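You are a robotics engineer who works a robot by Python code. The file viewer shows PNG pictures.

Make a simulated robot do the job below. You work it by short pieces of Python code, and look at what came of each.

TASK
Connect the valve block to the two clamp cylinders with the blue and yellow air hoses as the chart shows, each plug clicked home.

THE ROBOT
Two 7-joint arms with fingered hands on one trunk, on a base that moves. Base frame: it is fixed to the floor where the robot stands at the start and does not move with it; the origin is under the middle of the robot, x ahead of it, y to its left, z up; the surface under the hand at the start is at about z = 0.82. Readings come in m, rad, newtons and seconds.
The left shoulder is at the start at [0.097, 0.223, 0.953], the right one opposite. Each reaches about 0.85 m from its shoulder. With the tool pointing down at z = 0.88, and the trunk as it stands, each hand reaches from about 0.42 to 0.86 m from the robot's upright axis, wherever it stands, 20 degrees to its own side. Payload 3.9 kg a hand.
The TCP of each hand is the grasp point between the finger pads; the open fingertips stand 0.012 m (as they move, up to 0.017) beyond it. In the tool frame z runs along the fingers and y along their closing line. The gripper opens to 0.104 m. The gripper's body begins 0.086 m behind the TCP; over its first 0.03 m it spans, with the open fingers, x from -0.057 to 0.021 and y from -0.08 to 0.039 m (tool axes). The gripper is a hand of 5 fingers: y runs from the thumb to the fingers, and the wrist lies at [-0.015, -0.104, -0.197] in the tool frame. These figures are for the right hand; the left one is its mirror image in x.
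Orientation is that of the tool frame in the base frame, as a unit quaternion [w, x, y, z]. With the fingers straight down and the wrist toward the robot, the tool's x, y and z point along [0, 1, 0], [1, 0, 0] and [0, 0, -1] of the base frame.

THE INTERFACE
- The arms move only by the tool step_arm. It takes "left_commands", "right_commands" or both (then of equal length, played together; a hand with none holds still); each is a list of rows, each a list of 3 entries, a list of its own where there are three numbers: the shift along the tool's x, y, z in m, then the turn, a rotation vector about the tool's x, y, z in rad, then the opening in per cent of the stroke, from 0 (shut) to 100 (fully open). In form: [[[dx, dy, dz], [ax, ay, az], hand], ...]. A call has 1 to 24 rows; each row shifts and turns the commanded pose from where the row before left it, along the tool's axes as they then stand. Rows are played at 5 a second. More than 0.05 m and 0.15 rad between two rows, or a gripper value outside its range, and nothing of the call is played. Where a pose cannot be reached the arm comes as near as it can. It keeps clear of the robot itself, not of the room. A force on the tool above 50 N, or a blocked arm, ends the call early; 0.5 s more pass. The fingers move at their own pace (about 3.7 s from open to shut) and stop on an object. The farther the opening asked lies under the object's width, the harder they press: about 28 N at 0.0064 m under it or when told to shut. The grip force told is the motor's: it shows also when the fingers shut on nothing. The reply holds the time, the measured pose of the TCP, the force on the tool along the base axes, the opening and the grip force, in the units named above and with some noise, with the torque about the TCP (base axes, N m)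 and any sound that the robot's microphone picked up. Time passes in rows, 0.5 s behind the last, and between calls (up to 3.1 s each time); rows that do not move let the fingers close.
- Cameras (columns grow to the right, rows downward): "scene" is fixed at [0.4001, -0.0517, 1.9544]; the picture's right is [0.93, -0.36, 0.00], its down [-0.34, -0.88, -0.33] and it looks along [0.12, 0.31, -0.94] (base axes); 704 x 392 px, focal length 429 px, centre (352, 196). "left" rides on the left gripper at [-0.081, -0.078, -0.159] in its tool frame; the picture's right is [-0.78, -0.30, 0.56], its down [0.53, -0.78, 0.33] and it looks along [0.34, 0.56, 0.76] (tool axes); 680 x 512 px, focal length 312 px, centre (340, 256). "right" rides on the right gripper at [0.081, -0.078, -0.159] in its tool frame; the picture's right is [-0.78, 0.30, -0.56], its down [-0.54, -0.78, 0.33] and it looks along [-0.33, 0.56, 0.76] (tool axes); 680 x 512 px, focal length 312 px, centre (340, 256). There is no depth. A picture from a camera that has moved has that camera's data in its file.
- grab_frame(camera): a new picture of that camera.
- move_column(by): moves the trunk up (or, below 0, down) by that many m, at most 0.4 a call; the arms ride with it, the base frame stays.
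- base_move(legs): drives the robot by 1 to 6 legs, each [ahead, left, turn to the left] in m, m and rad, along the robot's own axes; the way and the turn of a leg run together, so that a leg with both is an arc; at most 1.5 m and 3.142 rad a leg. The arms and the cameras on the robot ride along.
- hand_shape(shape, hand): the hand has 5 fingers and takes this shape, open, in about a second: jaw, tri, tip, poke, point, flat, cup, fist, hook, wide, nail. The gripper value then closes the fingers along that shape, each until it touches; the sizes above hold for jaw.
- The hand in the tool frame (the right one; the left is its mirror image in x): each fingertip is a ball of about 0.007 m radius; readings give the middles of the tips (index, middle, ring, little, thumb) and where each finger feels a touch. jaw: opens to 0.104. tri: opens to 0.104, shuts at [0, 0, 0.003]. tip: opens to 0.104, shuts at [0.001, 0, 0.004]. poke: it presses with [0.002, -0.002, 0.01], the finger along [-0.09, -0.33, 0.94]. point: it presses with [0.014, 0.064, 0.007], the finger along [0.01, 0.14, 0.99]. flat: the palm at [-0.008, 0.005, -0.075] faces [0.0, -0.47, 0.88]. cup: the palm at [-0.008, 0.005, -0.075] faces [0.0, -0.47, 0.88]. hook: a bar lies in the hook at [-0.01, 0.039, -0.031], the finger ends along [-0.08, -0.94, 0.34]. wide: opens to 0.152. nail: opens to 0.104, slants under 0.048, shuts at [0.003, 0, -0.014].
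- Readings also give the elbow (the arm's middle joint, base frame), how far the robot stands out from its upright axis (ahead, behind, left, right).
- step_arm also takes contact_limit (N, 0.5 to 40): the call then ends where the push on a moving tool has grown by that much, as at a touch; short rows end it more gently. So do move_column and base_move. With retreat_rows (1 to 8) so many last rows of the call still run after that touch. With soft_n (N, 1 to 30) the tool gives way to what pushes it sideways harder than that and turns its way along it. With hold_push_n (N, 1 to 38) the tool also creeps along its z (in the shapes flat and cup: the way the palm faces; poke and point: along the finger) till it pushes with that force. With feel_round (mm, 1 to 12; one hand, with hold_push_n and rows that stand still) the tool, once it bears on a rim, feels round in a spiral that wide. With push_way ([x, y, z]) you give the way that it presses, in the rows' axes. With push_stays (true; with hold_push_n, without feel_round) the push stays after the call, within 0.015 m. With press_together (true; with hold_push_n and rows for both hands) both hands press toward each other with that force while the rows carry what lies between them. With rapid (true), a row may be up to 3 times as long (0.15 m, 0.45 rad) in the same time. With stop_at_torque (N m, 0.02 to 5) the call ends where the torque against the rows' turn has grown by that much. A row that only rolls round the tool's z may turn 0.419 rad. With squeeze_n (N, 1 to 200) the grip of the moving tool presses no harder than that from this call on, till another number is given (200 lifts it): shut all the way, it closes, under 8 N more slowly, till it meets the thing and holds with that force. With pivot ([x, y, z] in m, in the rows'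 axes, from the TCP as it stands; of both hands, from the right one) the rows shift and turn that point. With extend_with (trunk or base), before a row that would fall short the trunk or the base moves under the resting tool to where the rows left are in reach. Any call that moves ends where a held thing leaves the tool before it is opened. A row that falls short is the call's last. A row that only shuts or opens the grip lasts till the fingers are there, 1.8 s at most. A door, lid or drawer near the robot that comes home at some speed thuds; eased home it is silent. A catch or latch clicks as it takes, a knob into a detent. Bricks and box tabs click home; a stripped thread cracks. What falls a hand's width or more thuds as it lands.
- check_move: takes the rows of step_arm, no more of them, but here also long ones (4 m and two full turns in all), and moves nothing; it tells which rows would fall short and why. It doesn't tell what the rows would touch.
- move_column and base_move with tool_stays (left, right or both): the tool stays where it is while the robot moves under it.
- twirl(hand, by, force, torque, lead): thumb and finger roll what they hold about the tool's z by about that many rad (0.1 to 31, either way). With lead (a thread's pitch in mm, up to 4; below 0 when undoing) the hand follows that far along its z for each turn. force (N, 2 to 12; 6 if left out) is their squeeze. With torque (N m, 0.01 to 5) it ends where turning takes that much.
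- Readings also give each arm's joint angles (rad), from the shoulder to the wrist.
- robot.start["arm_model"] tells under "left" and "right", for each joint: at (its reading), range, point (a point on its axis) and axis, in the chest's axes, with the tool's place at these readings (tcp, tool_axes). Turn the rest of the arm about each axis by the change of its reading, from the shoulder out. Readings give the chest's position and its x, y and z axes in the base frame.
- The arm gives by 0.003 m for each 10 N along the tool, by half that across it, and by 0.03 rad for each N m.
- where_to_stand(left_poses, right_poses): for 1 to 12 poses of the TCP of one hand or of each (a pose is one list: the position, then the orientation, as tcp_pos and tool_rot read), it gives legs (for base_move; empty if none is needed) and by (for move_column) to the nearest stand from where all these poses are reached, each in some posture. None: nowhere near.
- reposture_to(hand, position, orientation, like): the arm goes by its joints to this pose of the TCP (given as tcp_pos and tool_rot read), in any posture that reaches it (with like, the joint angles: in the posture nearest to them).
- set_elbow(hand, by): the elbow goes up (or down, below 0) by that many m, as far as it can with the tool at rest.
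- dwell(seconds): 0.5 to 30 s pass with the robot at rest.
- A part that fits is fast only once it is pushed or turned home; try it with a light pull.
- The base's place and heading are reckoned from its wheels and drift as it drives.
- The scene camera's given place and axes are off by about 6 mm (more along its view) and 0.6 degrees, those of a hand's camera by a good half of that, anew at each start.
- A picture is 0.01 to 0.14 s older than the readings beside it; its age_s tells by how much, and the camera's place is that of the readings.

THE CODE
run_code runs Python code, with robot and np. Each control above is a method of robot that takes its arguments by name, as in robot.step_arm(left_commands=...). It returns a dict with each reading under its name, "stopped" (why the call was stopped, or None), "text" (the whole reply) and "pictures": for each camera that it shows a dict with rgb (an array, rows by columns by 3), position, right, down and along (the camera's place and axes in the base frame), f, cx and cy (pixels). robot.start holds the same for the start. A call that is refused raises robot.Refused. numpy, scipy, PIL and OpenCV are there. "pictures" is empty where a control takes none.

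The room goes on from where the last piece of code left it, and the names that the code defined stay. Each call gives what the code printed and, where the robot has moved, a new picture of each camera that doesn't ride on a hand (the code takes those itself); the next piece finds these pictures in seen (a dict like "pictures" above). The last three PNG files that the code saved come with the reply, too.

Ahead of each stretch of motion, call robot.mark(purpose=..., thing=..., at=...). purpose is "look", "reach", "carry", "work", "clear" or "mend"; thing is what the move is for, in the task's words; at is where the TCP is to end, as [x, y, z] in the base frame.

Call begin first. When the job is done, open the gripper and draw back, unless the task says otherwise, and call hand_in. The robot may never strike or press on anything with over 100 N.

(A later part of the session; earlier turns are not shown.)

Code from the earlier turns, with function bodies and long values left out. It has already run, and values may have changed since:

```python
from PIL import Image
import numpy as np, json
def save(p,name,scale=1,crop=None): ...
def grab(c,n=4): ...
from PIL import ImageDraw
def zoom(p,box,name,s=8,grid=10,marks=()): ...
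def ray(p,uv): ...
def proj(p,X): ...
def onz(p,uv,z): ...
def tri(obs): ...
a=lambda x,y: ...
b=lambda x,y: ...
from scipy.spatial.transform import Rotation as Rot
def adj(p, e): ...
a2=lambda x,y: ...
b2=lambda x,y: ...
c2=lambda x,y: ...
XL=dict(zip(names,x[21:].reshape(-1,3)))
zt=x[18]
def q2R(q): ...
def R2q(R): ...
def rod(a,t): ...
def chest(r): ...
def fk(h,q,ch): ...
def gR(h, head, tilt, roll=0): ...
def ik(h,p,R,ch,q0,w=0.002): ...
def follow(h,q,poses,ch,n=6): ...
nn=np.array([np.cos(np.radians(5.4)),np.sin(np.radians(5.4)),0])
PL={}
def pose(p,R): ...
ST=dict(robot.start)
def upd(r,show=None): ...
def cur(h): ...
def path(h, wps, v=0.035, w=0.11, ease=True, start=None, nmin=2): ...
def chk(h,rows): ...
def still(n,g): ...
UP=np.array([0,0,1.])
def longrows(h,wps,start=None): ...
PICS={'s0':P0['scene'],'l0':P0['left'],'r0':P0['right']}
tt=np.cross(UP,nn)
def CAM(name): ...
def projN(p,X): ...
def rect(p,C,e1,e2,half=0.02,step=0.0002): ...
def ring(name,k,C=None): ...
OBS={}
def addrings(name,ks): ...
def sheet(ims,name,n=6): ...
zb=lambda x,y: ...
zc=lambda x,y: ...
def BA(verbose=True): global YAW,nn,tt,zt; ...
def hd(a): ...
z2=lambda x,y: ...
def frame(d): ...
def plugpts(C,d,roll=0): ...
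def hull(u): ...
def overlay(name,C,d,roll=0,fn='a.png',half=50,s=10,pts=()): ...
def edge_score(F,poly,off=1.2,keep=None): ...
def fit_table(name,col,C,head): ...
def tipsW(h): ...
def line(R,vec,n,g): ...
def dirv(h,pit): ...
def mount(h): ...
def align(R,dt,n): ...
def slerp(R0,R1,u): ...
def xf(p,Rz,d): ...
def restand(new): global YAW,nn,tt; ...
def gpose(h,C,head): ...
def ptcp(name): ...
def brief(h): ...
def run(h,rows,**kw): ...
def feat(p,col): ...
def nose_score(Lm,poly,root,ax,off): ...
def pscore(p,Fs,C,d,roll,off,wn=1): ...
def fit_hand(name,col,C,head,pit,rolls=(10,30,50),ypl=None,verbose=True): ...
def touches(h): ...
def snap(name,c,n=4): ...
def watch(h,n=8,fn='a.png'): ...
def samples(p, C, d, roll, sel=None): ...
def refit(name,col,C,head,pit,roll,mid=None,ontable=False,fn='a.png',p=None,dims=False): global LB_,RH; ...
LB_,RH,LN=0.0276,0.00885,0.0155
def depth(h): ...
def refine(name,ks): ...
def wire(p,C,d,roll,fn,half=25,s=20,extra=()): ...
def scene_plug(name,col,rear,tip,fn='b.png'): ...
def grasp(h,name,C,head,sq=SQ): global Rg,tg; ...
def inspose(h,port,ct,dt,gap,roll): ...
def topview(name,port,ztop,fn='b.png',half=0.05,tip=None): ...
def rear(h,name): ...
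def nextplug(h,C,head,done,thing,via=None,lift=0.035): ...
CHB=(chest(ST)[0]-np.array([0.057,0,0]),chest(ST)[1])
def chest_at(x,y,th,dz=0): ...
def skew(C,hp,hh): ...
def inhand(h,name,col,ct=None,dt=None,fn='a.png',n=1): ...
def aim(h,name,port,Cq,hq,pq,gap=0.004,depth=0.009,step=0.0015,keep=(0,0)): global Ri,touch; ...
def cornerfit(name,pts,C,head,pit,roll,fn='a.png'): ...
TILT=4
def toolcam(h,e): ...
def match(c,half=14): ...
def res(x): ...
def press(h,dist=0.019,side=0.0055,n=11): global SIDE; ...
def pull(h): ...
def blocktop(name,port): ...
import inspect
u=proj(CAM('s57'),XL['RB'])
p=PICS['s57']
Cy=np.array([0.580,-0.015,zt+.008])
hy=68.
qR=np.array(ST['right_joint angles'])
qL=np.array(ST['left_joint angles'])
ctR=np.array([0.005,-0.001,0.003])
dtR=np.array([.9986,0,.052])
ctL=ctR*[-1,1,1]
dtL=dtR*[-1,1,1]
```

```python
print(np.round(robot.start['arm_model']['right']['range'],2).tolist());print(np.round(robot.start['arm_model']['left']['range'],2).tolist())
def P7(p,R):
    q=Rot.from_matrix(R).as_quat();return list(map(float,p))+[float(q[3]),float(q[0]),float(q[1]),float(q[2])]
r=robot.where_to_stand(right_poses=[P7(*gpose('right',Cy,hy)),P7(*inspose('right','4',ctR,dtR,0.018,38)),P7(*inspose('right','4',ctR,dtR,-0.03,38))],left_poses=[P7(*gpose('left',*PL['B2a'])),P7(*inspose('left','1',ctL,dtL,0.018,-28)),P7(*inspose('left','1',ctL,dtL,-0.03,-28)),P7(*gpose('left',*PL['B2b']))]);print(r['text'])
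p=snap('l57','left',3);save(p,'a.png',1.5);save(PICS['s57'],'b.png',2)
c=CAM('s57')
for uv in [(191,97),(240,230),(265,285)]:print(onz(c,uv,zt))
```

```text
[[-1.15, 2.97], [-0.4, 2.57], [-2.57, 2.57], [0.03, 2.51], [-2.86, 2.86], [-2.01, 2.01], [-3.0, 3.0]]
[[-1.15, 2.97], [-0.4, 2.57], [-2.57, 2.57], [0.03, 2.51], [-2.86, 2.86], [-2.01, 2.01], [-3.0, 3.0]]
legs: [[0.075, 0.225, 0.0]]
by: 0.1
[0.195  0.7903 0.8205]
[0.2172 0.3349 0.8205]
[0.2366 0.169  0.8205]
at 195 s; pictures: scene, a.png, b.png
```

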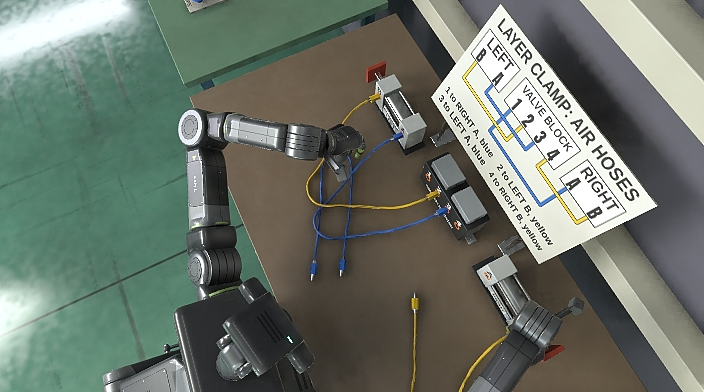

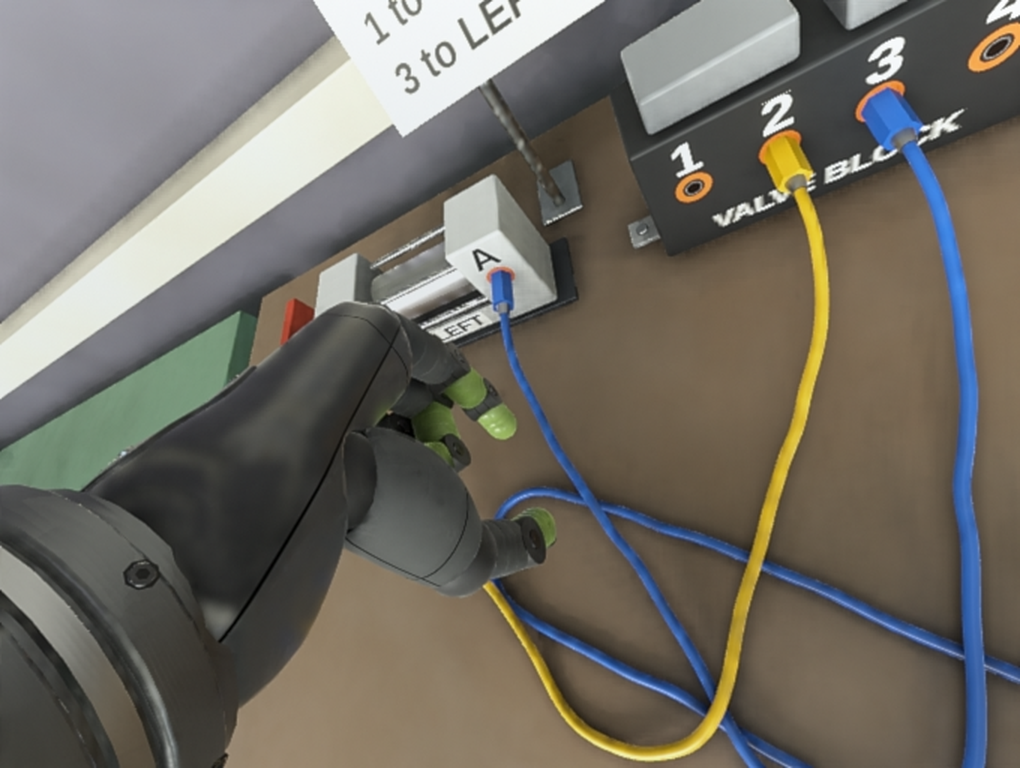

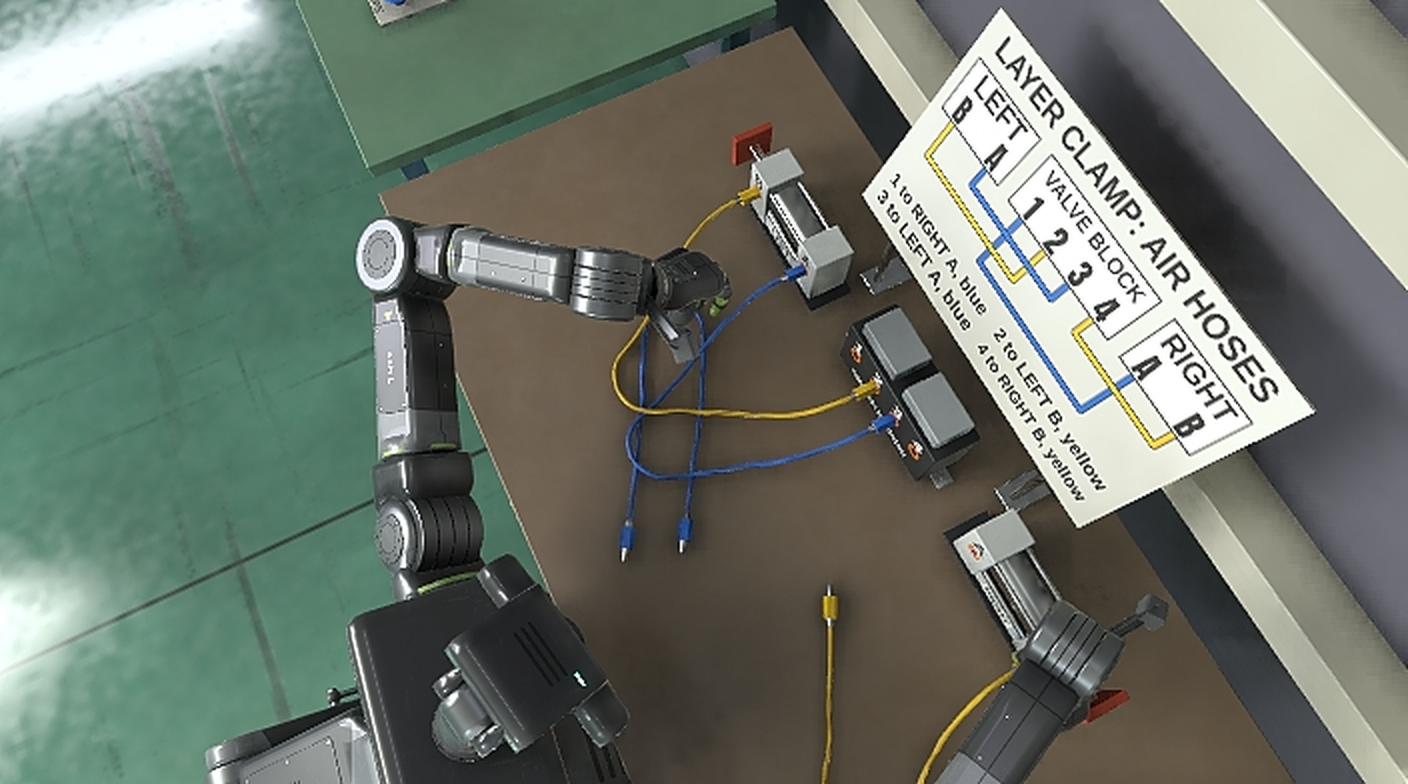

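```python
ch=chest_at(0.043,0.205,1)
follow('right',qR,[('YRb',*gpose('right',Cy,hy)),('4 pre',*inspose('right','4',ctR,dtR,0.018,38)),('4 in',*inspose('right','4',ctR,dtR,-0.03,38))],ch)
follow('left',qL,[('stay',*cur('left')),('B2a',*gpose('left',*PL['B2a'])),('1 pre',*inspose('left','1',ctL,dtL,0.018,-28)),('1 in',*inspose('left','1',ctL,dtL,-0.03,-28)),('B2b',*gpose('left',*PL['B2b']))],ch)
p0,R0=cur('right');back=p0-0.022*nn-0.04*R0[:,2];tg,Rg=gpose('right',Cy,hy)
end=np.array([0.597,-0.222,0.915]);Re=gR('right',62,TILT,0)
rows=path('right',[(back,R0,34),(end,Re,34)],v=0.025,w=0.09)
c_=chk('right',rows);print(len(rows),c_[:200])
if c_.startswith('every'):
    robot.mark(purpose='clear',thing='yellow hose plug in RIGHT B',at=end.tolist());run('right',still(1,28));run('right',rows)
    p=snap('r58','right',3);save(p,'a.png',1.5)
```

```text
YRb [ 2.16  1.   -1.65  2.15 -2.    1.55 -1.57] err 0.0000 0.000 elb [ 0.34 -0.28  1.01] wr [ 0.47 -0.01  1.03]
4 pre [ 2.24  0.36 -1.77  1.08 -1.26  1.63 -0.92] err 0.0000 0.000 elb [ 0.44 -0.11  1.06] wr [0.68 0.07 1.1 ]
4 in [ 2.17  0.18 -1.74  0.67 -1.3   1.68 -1.12] err 0.0000 0.000 elb [ 0.46 -0.05  1.05] wr [0.73 0.08 1.1 ]
stay [ 2.47  0.72 -1.58  2.    1.49 -1.69  1.59] err 0.0000 0.000 elb [0.35 0.63 1.1 ] wr [0.44 0.35 1.16]
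B2a [ 2.14  0.3  -1.54  2.2   1.2  -1.36  1.51] err 0.0000 0.000 elb [0.44 0.51 1.04] wr [0.37 0.22 1.03]
1 pre [ 2.27  0.17 -1.81  1.02  1.85 -1.73  2.48] err 0.0000 0.000 elb [0.44 0.47 1.08] wr [0.66 0.27 1.1 ]
1 in [ 2.17  0.01 -1.72  0.61  1.7  -1.8   2.25] err 0.0000 0.000 elb [0.45 0.42 1.05] wr [0.71 0.27 1.1 ]
B2b [ 2.26  0.26 -1.53  2.43  1.26 -1.42  1.81] err 0.0000 0.000 elb [0.43 0.5  1.08] wr [0.29 0.24 1.03]
16 every row is in reach
right fingertips at the last pose, as now bent (base frame): [[0.606, -0.221, 0.911], [0.587, -0.23, 0.972], [0.576, -0.246, 0.979], [0.569, -0.255, 0.983], [0.582, -0.216, 0.913
t 196.8 tcp_pos=[0.7619, -0.1656, 0.8825] force=[0.0, -0.9, -0.8] width=0.0315 grip_force=0.0 joint angles=[2.176, 0.232, -1.682, 0.752, -1.604, 1.815, -1.166]
  tips [[-0.0006, 0.0223, 0.0041], [-0.0084, -0.0043, -0.0487], [-0.0007, -0.022, 0.002]] ['right_mean force: [1.7, 0.1, 0.03]']
t 200.6 tcp_pos=[0.595, -0.2209, 0.916] force=[0.1, 0.3, 0.6] width=0.0336 grip_force=0.1 joint angles=[2.487, 0.876, -1.77, 2.025, -1.759, 1.606, -1.536]
  tips [[0.0002, 0.0245, 0.0043], [-0.0092, -0.0039, -0.0467], [-0.0001, -0.0252, 0.0029]] []
at 201 s; pictures: scene, a.png
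```

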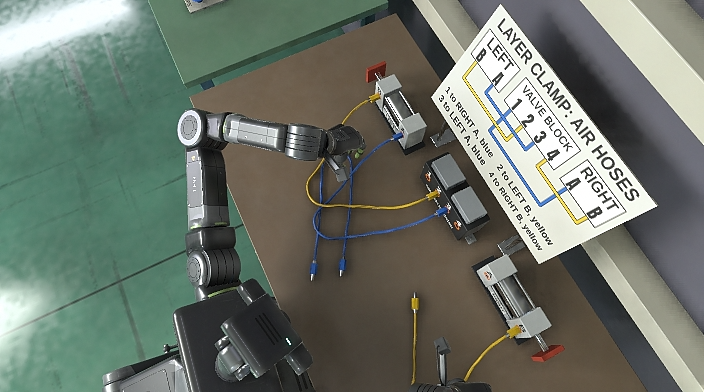

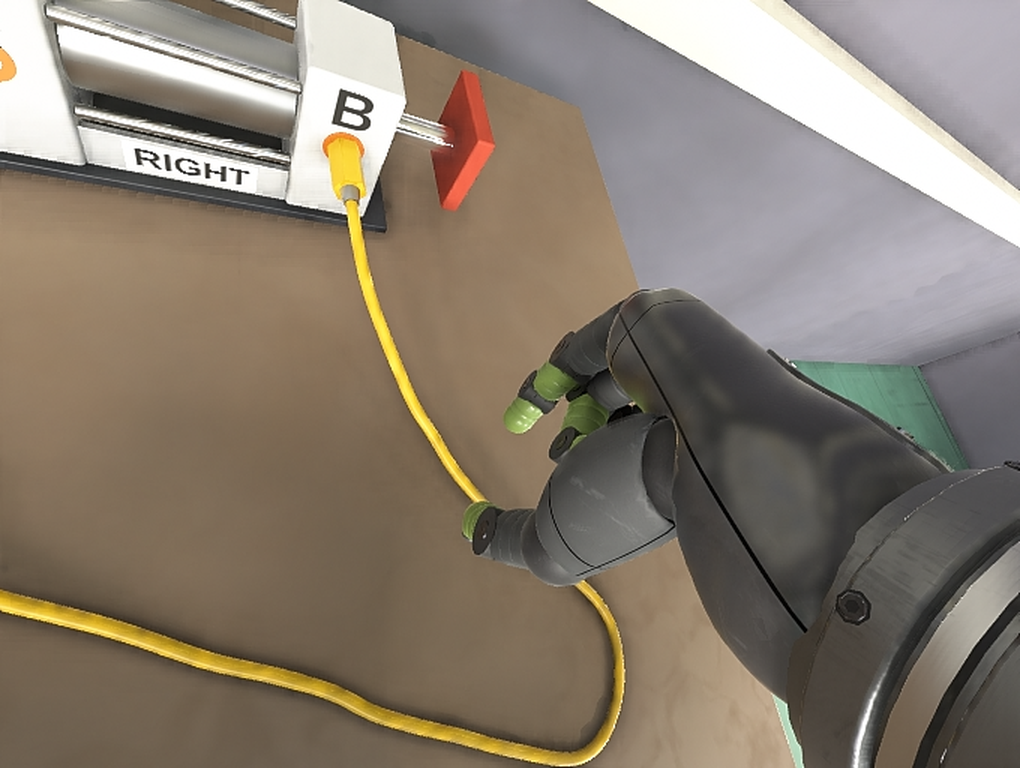

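```python
robot.mark(purpose='reach',thing='free plug of the second yellow hose',at=tg.tolist())
r=upd(robot.base_move(legs=[[-0.010,0.206,0.010]],tool_stays='left'));print(r['text'])
pr=snap('r59','right',4);pl=snap('l59','left',4);ps=snap('s59','scene',4);save(pr,'a.png',1.5);save(pl,'b.png',1.5)
```

```text
time: 205.2
left_tcp_pos: [0.5503, 0.3541, 0.9608]
left_tool_rot: [0.027, 0.572, 0.82, -0.023]
left_force: [0.0, -0.4, -0.2]
left_ft_torque: [-0.01, 0.0, -0.02]
left_width: 0.0351
left_grip_force: 0.0
left_shape: tip
left_fingertips: [[0.0004, 0.0253, 0.0039], [0.0085, -0.0045, -0.0471], [0.0254, -0.0071, -0.0558], [0.036, -0.0074, -0.062], [-0.0002, -0.0254, 0.0024]]
left_joint angles: [2.583, 0.721, -1.693, 2.016, 1.546, -1.623, 1.611]
left_elbow: [0.3408, 0.6284, 1.1214]
right_tcp_pos: [0.5849, -0.0139, 0.916]
right_tool_rot: [-0.019, 0.855, 0.518, 0.03]
right_force: [-1.2, -0.4, 0.1]
right_ft_torque: [0.0, -0.02, 0.0]
right_width: 0.0336
right_grip_force: 0.0
right_shape: tip
right_fingertips: [[0.0002, 0.0245, 0.0043], [-0.0092, -0.0039, -0.0467], [-0.025, -0.0068, -0.0552], [-0.0365, -0.0084, -0.0623], [-0.0001, -0.0252, 0.0029]]
right_joint angles: [2.491, 0.878, -1.77, 2.026, -1.758, 1.609, -1.536]
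right_elbow: [0.3325, -0.2542, 1.0813]
trunk travel left (down, up): [-0.095, 0.297]
robot x, y, heading: [0.0454, 0.2066, 0.013]
stands out: [0.584, 0.447, 0.491, 0.531]
chest position: [0.1078, 0.2015, 0.9661]
chest axes: [[0.9513, 0.0092, -0.3082], [-0.0096, 1.0, 0.0], [0.3082, 0.003, 0.9513]]
at 205 s; pictures: scene, a.png, b.png
```

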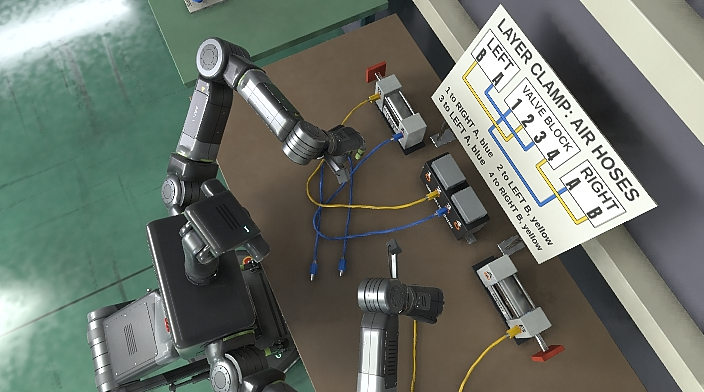

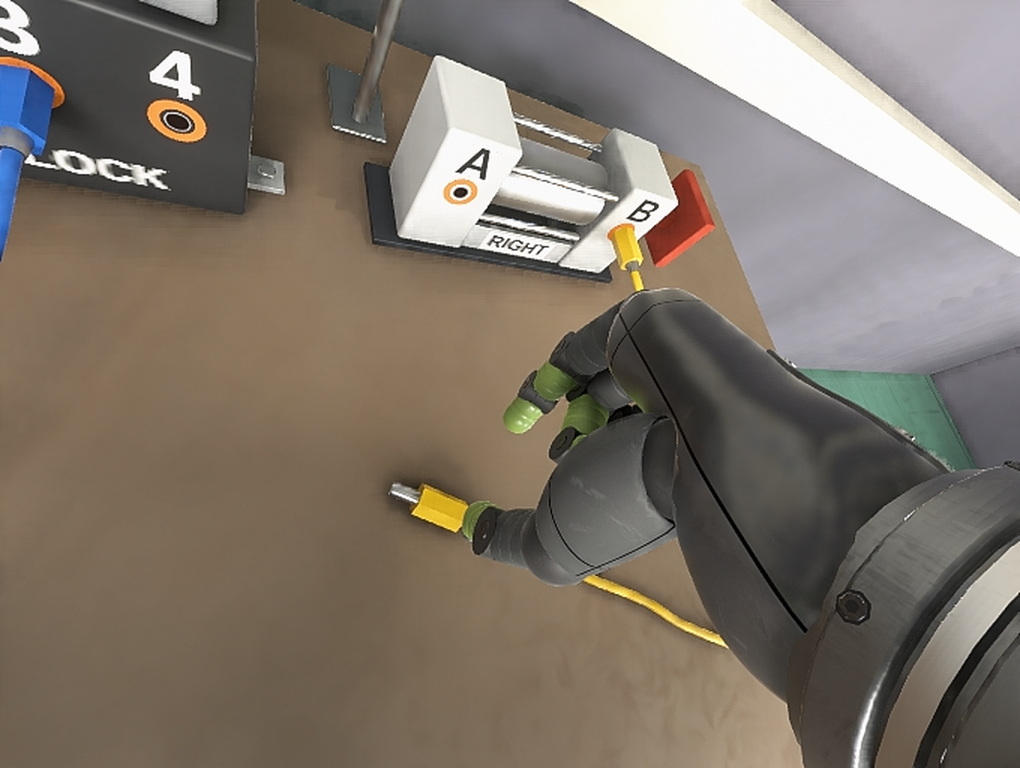

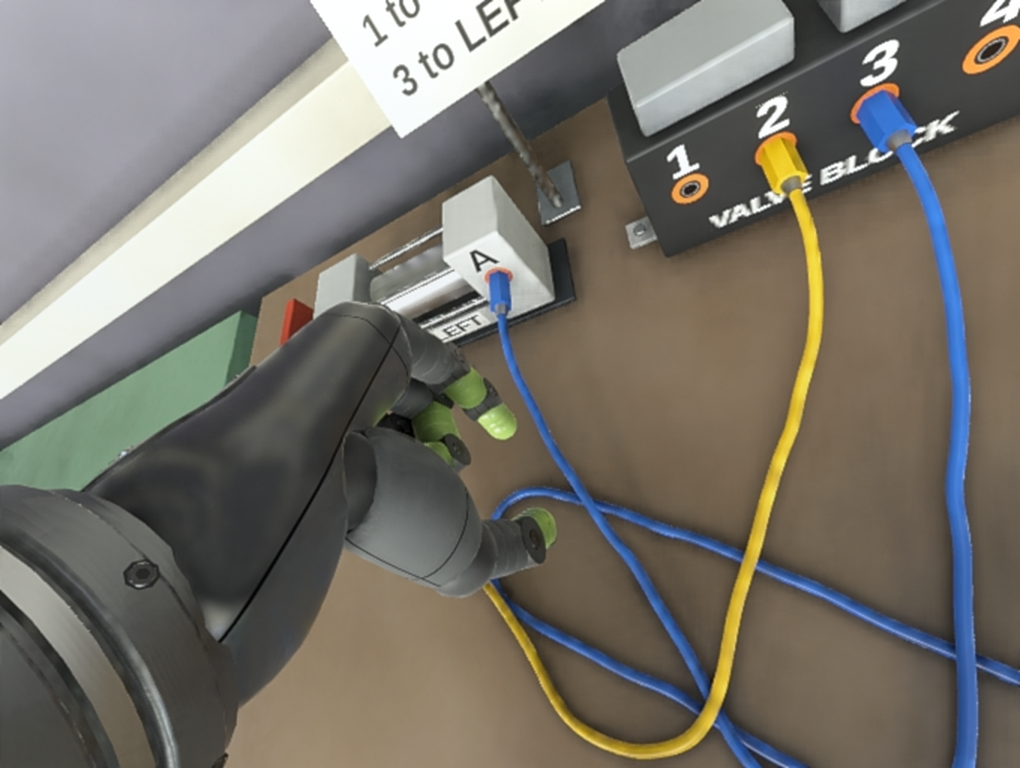

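```python
ims=addrings('r59',['4','RA'])+addrings('l59',['1','4'])
try: sheet(ims,'b.png',4)
except Exception as e: print(e)
Rz,d,dg=restand(['r59','l59'])
for k in PL: PL[k]=(Rz@PL[k][0]+d,PL[k][1]+dg)
Cy=Rz@Cy+d;hy+=dg
for n_,ks in [('r59',['4','RA']),('l59',['1','4'])]:
    for k in ks: print(n_,k,OBS[(n_,k)]-proj(CAM(n_),XL[k]))
print(XL['4'],XL['1'],XL['RA'],YAW,Cy,hy)
C1,h1=fit_table('r59','yellow',Cy,hy);print(C1,h1)
C1,h1,p1,r1=refit('r59','yellow',C1,h1,0,0,ontable=1)
```

```text
r59 4 [118.3793  81.1904] pred diff [7.9508 4.6317]
r59 RA [307.0485 128.2401] pred diff [4.0059 2.917 ]
l59 1 [459.9704 126.1998] pred diff [ 1.3757 -1.6834]
l59 4 [660.5031  33.7339] pred diff [ 1.8134 -2.0016]
restand [ 0.0001 -0.0023 -0.0012] 3.714055785642324
r59 4 [2.3103 3.1519]
r59 RA [0.9214 1.9578]
l59 1 [-1.931  -0.0493]
l59 4 [-3.5509  0.4166]
[0.7534 0.1198 0.8791] [0.7393 0.269  0.8791] [ 0.7669 -0.0246  0.8791] 5.347703674522021 [ 0.5801 -0.0179  0.8285] 67.9311994873864
[ 0.5811 -0.0213  0.8285] 68.2120637655405
r59 C [ 0.5802 -0.0205  0.8285] head,pit,roll [66.  -0.  -0.9] sd [0.4 0.3] n 88 cost 17.8 tool [-0.0126 -0.0018  0.0845] [ 0.9953 -0.0648  0.0718]
at 205 s; pictures: b.png, a.png
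```

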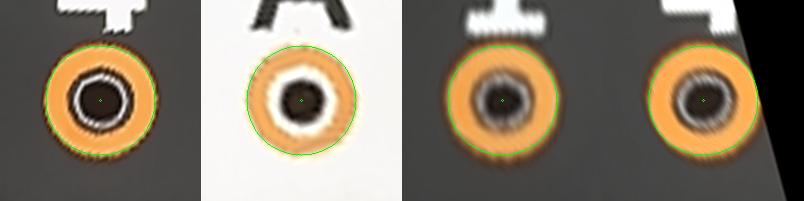

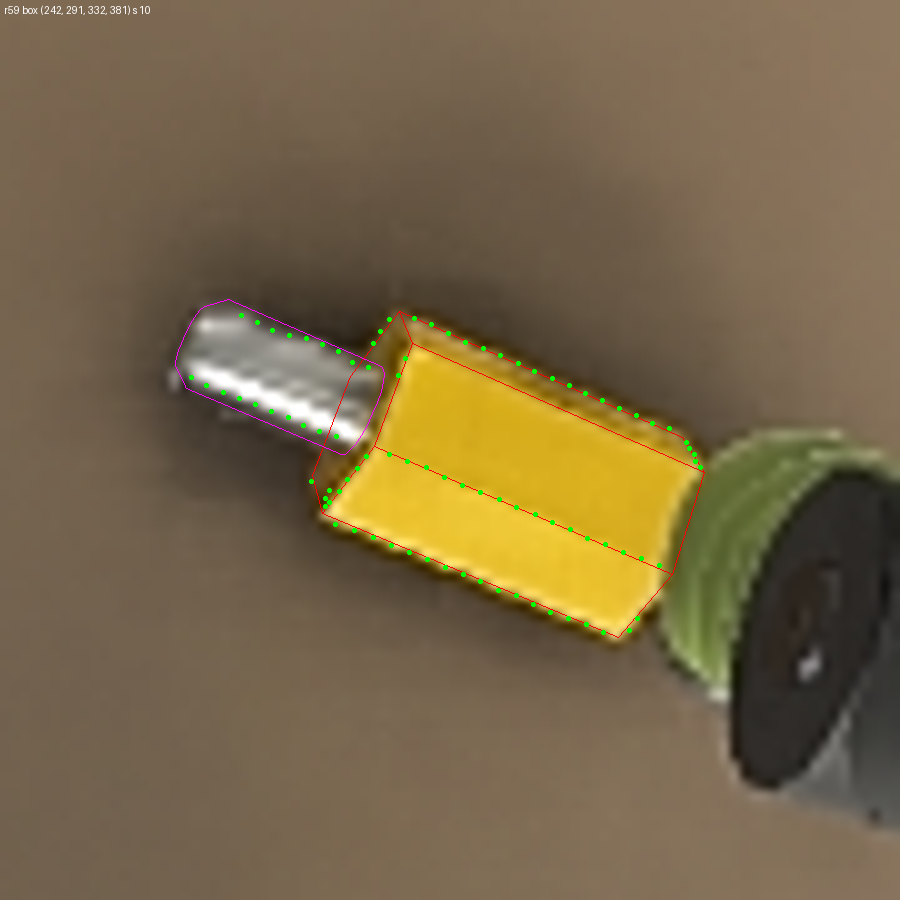

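```python
tg,Rg=gpose('right',C1,h1)
robot.mark(purpose='reach',thing='free plug of the second yellow hose',at=tg.tolist())
run('right',path('right',[(tg+0.024*UP,Rg,34)],v=0.015,w=0.06,start=ptcp('r59')))
p=snap('r60','right',3);print(ptcp('r60')[0],tg+0.024*UP)
C2,h2,p2,r2=refit('r60','yellow',*fit_table('r60','yellow',C1,h1),0,0,ontable=1)
refit('r60','yellow',C2,h2,0,r2,ontable=1,dims=True,fn=None)
try: addrings('r60',['RA'])
except Exception as e: print(e)
save(p,'b.png',1.3)
```

```text
t 207.2 tcp_pos=[0.5803, -0.0233, 0.8588] force=[-0.1, -0.7, -0.4] width=0.0336 grip_force=0.1 joint angles=[2.386, 0.956, -1.813, 2.133, -1.885, 1.51, -1.531]
  tips [[0.0002, 0.0245, 0.0043], [-0.0092, -0.0039, -0.0467], [-0.0001, -0.0252, 0.0029]] []
[ 0.5799 -0.0233  0.8568] [ 0.5797 -0.0255  0.8555]
r60 C [ 0.58   -0.0197  0.8285] head,pit,roll [66.4 -0.  -0.2] sd [0.3 0.3] n 88 cost 8.5 tool [ 0.0014 -0.0014  0.0284] [ 0.9975 -0.0062  0.07  ] 
r60 C [ 0.5799 -0.0197  0.8285] head,pit,roll [66.2 -0.   0.3] sd [0.4 0.3] n 85 cost 6.3 tool [ 0.0013 -0.0014  0.0284] [ 0.9976 -0.0015  0.0698] [27.7707  8.9853]
r60 RA [340.3406  75.8972] pred diff [0.4185 1.476 ]
at 207 s; pictures: scene, a.png, b.png
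```

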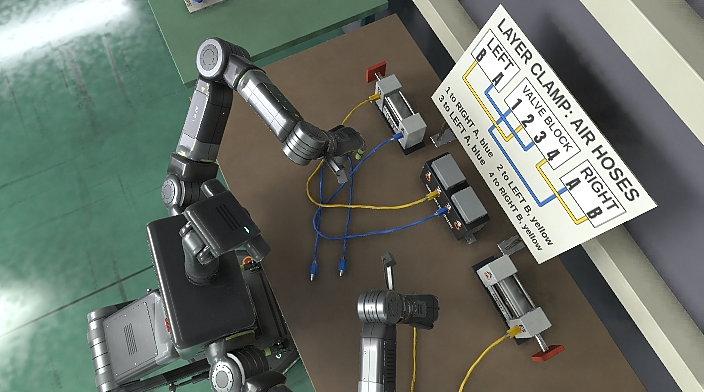

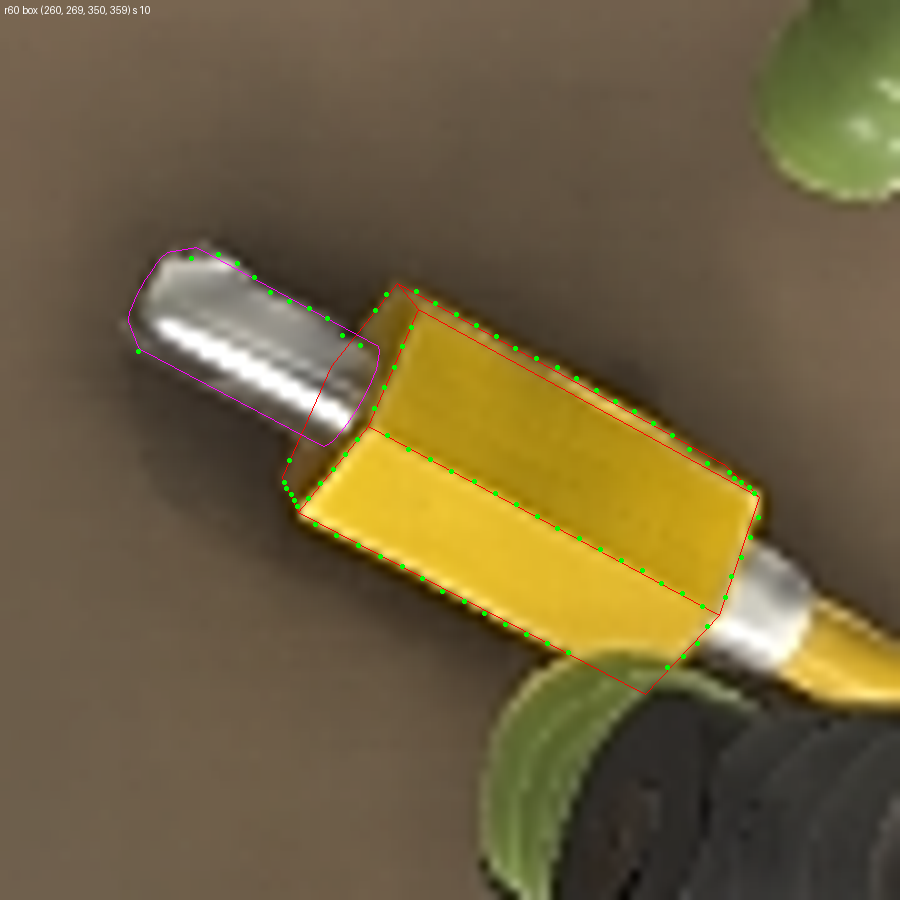

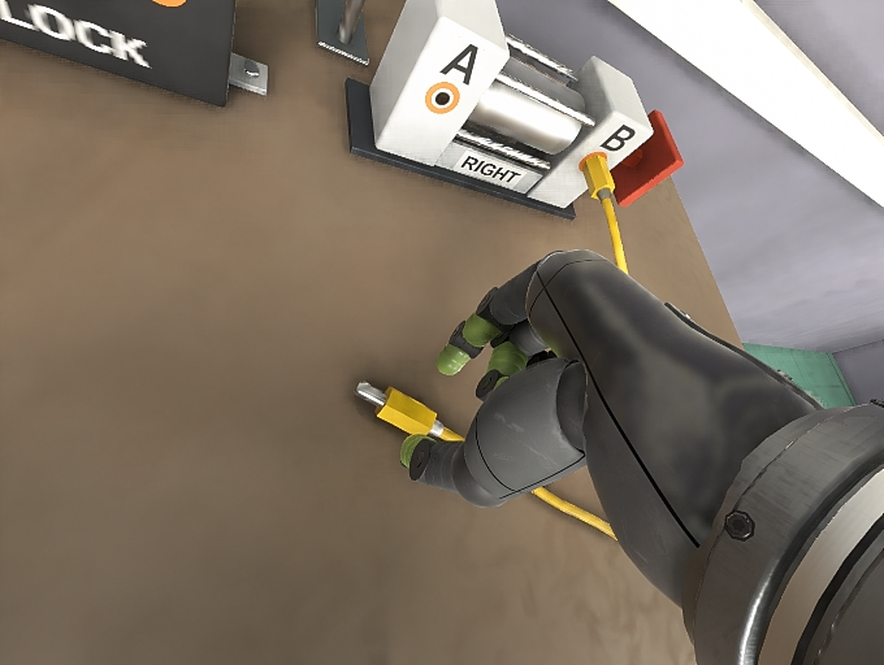

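```python
print(grasp('right','r60',C2,h2,sq=16))
p=snap('r61','right',2);zoom(p,(280,250,400,360),'a.png',8);print(ptcp('r61')[0],tg)
```

```text
t 210.6 tcp_pos=[0.5802, -0.0255, 0.8305] force=[-0.7, -0.4, -0.3] width=0.0291 grip_force=11.6 joint angles=[2.328, 0.974, -1.836, 2.164, -1.962, 1.478, -1.492]
  tips [[0.002, 0.0135, 0.0013], [-0.0087, -0.0041, -0.051], [0.0009, -0.0154, 0.0015]] ['right_touch: [[0.0025, 0.0089, 0.0033], -, -, -, [0.0009, -0.009, 0.0026]]', "stopped in row 14 (right hand): the force on the tool changed by as much as was asked; the commanded pose now lies on the row's line, as far along as the tool got"]
t 211.5 tcp_pos=[0.5794, -0.0252, 0.8325] force=[-0.3, -0.2, 2.4] width=0.0192 grip_force=8.2 joint angles=[2.33, 0.974, -1.834, 2.162, -1.96, 1.478, -1.494]
  tips [[0.0014, 0.0128, 0.0034], [-0.0075, -0.0032, -0.0533], [-0.0004, -0.0141, 0.0017]] ['right_mean force: [0.13, 0.09, 1.89]', 'right_touch: [[0.0013, 0.0085, 0.0045], -, -, -, [0.0003, -0.0086, 0.0052]]']
True
[ 0.5808 -0.0256  0.8303] [ 0.5794 -0.0246  0.8315]
at 212 s; pictures: scene, a.png
```

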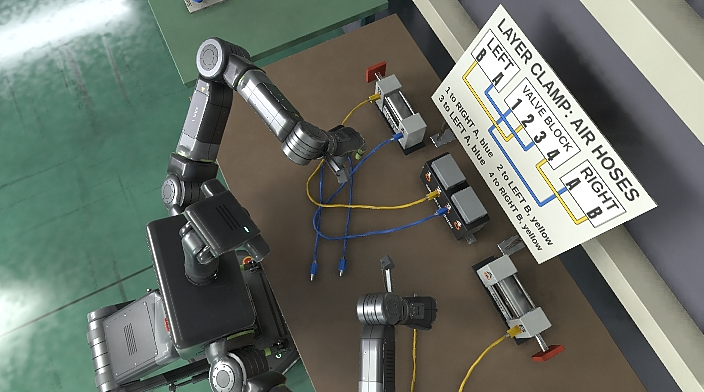

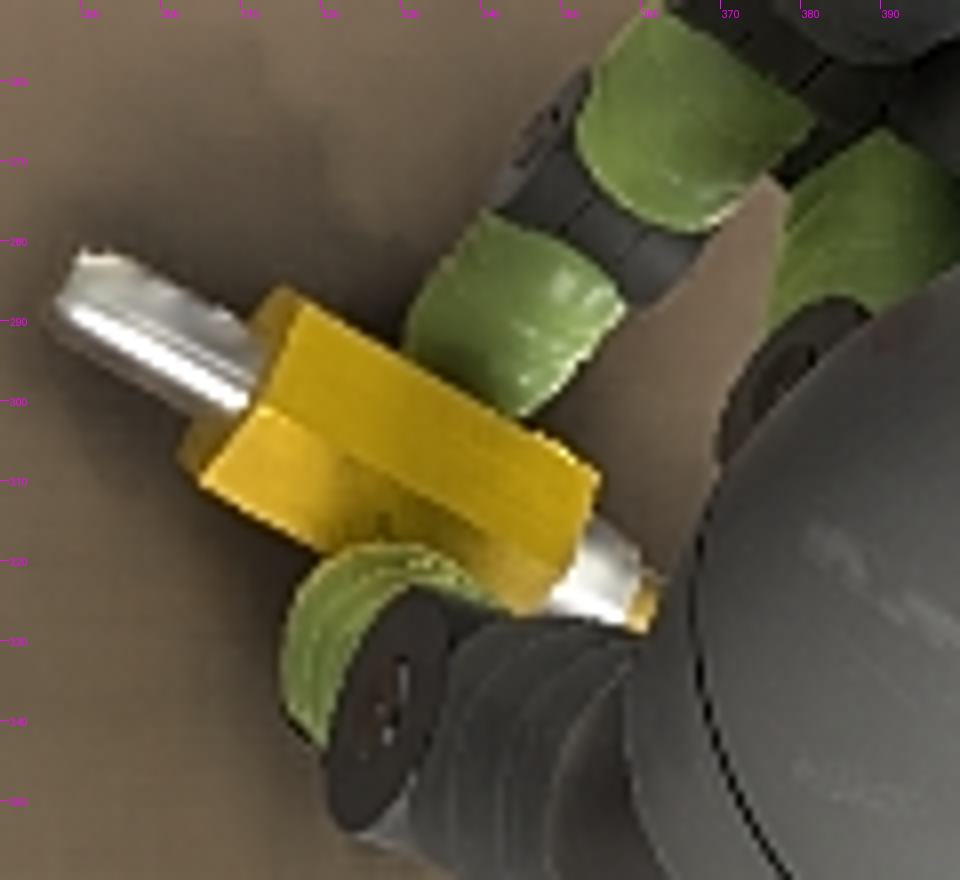

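```python
run('right',still(1,0),squeeze_n=16)
p=snap('r62','right',2);zoom(p,(280,250,400,360),'a.png',8);print(ptcp('r62')[0],tg)
refit('r62','yellow',C2,h2,0,0,ontable=2,dims=True,fn='b.png')
```

```text
t 212.1 tcp_pos=[0.5794, -0.0253, 0.833] force=[0.1, -0.2, 3.9] width=0.016 grip_force=5.0 joint angles=[2.33, 0.974, -1.834, 2.162, -1.96, 1.48, -1.494]
  tips [[0.0013, 0.0128, 0.0039], [-0.0075, -0.0032, -0.0533], [-0.0001, -0.0153, 0.0021]] ['right_mean force: [-0.02, -0.08, 3.4]', 'right_touch: [[0.0016, 0.0094, 0.0049], -, -, -, [-0.0002, -0.0094, 0.0045]]']
[ 0.5807 -0.0258  0.8309] [ 0.5794 -0.0246  0.8315]
r62 C [ 0.5809 -0.0207  0.8285] head,pit,roll [65.9 -1.  -0.4] sd [0.6 1. ] n 80 cost 9.6 tool [ 0.0045 -0.0019  0.0027] [0.9958 0.0042 0.0918] [27.6777  8.8372]
at 212 s; pictures: scene, a.png, b.png
```

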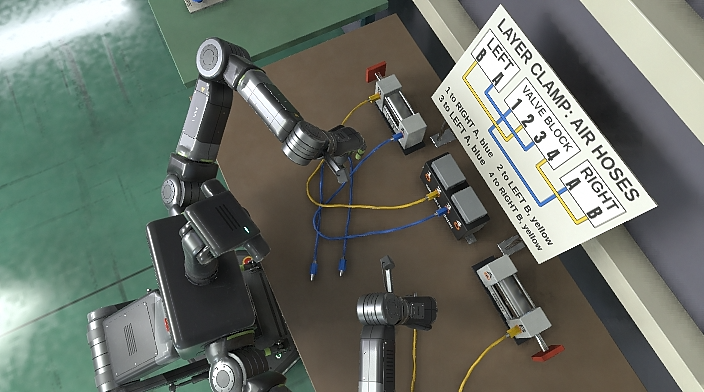

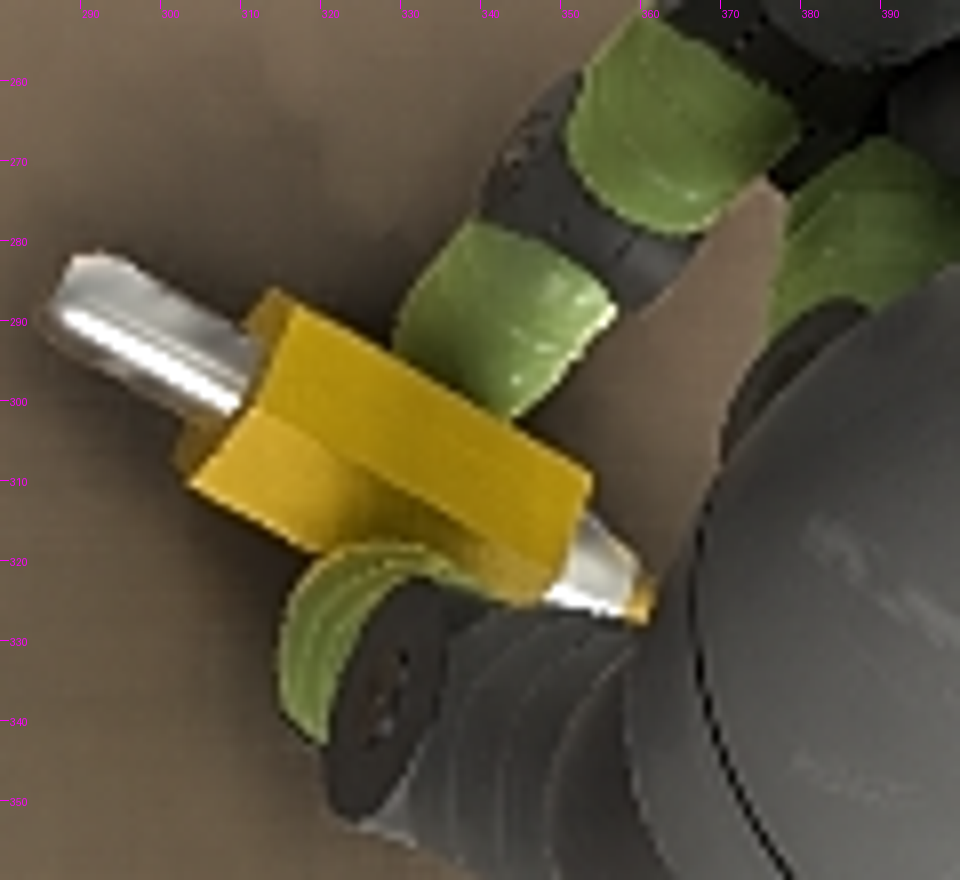

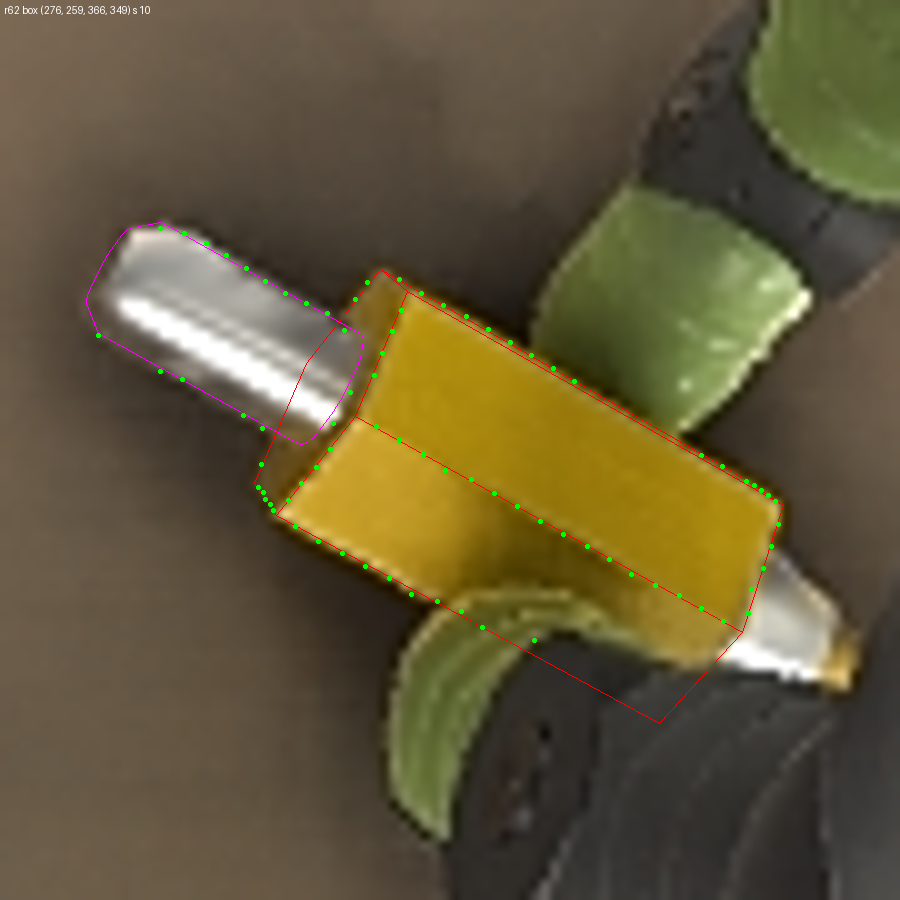

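```python
robot.mark(purpose='reach',thing='free plug of the second yellow hose',at=tg.tolist())
run('right',still(1,27)+line(Rg,-0.0007*UP,1,27)+still(2,0),squeeze_n=16)
p=snap('r63','right',2);zoom(p,(280,250,400,360),'a.png',8);print(ptcp('r63')[0],tg)
```

```text
t 214.4 tcp_pos=[0.5793, -0.0253, 0.832] force=[-0.4, -0.5, 2.6] width=0.0195 grip_force=16.1 joint angles=[2.33, 0.974, -1.836, 2.164, -1.962, 1.478, -1.492]
  tips [[0.0011, 0.0147, 0.0024], [-0.0085, -0.0038, -0.0579], [-0.0001, -0.0123, 0.0016]] ['right_mean force: [-0.03, 0.15, 0.89]', 'right_touch: [[0.0008, 0.01, 0.0038], -, -, -, [0.0007, -0.0076, 0.0045]]']
[ 0.5807 -0.0258  0.83  ] [ 0.5794 -0.0246  0.8315]
at 214 s; pictures: scene, a.png
```

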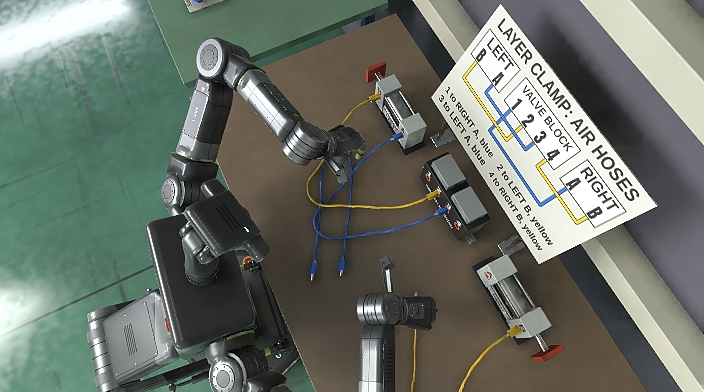

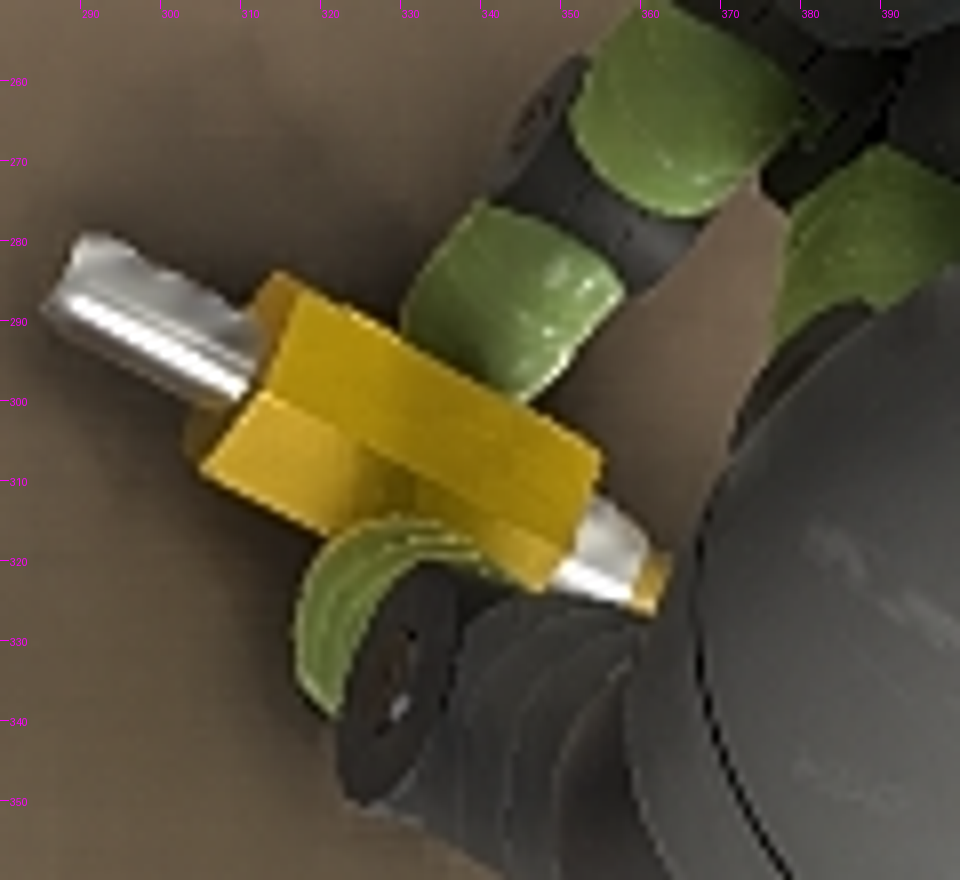

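```python
robot.mark(purpose='carry',thing='yellow hose plug to valve port 4',at=inspose('right','4',ctR,dtR,0.0,38)[0].tolist())
run('right',still(1,0)+line(Rg,0.003*UP,2,0)+line(Rg,0.006*UP,2,0),squeeze_n=16)
Cq,hq,pq,ct,dt=inhand('right','r64','yellow');zoom(PICS['r64'],(280,250,400,360),'b.png',8)
```

```text
t 215.8 tcp_pos=[0.5809, -0.0258, 0.8399] force=[0.3, 0.6, -0.8] width=0.0159 grip_force=5.1 joint angles=[2.344, 0.972, -1.822, 2.152, -1.937, 1.491, -1.51]
  tips [[0.0004, 0.0155, 0.004], [-0.0073, -0.0039, -0.0526], [0.0012, -0.013, 0.0032]] ['right_touch: [[-0.0001, 0.0097, 0.0064], -, -, -, [-0.0002, -0.0079, 0.0055]]']
r64 C [ 0.5828 -0.0252  0.8338] head,pit,roll [ 57.  -11.7  30.4] sd [0.7 1.2] n 76 cost 20.1 tool [0.0016 0.0009 0.0066] [0.9491 0.1569 0.273 ] [27.1899  8.2043]
r64 C [ 0.5827 -0.0252  0.8338] head,pit,roll [ 57.1 -11.5  24.1] sd [0.7 1.2] n 75 cost 11.8 tool [0.0016 0.0009 0.0066] [0.9504 0.1548 0.2697] [27.2332  8.3829]
at 216 s; pictures: scene, a.png, b.png
```

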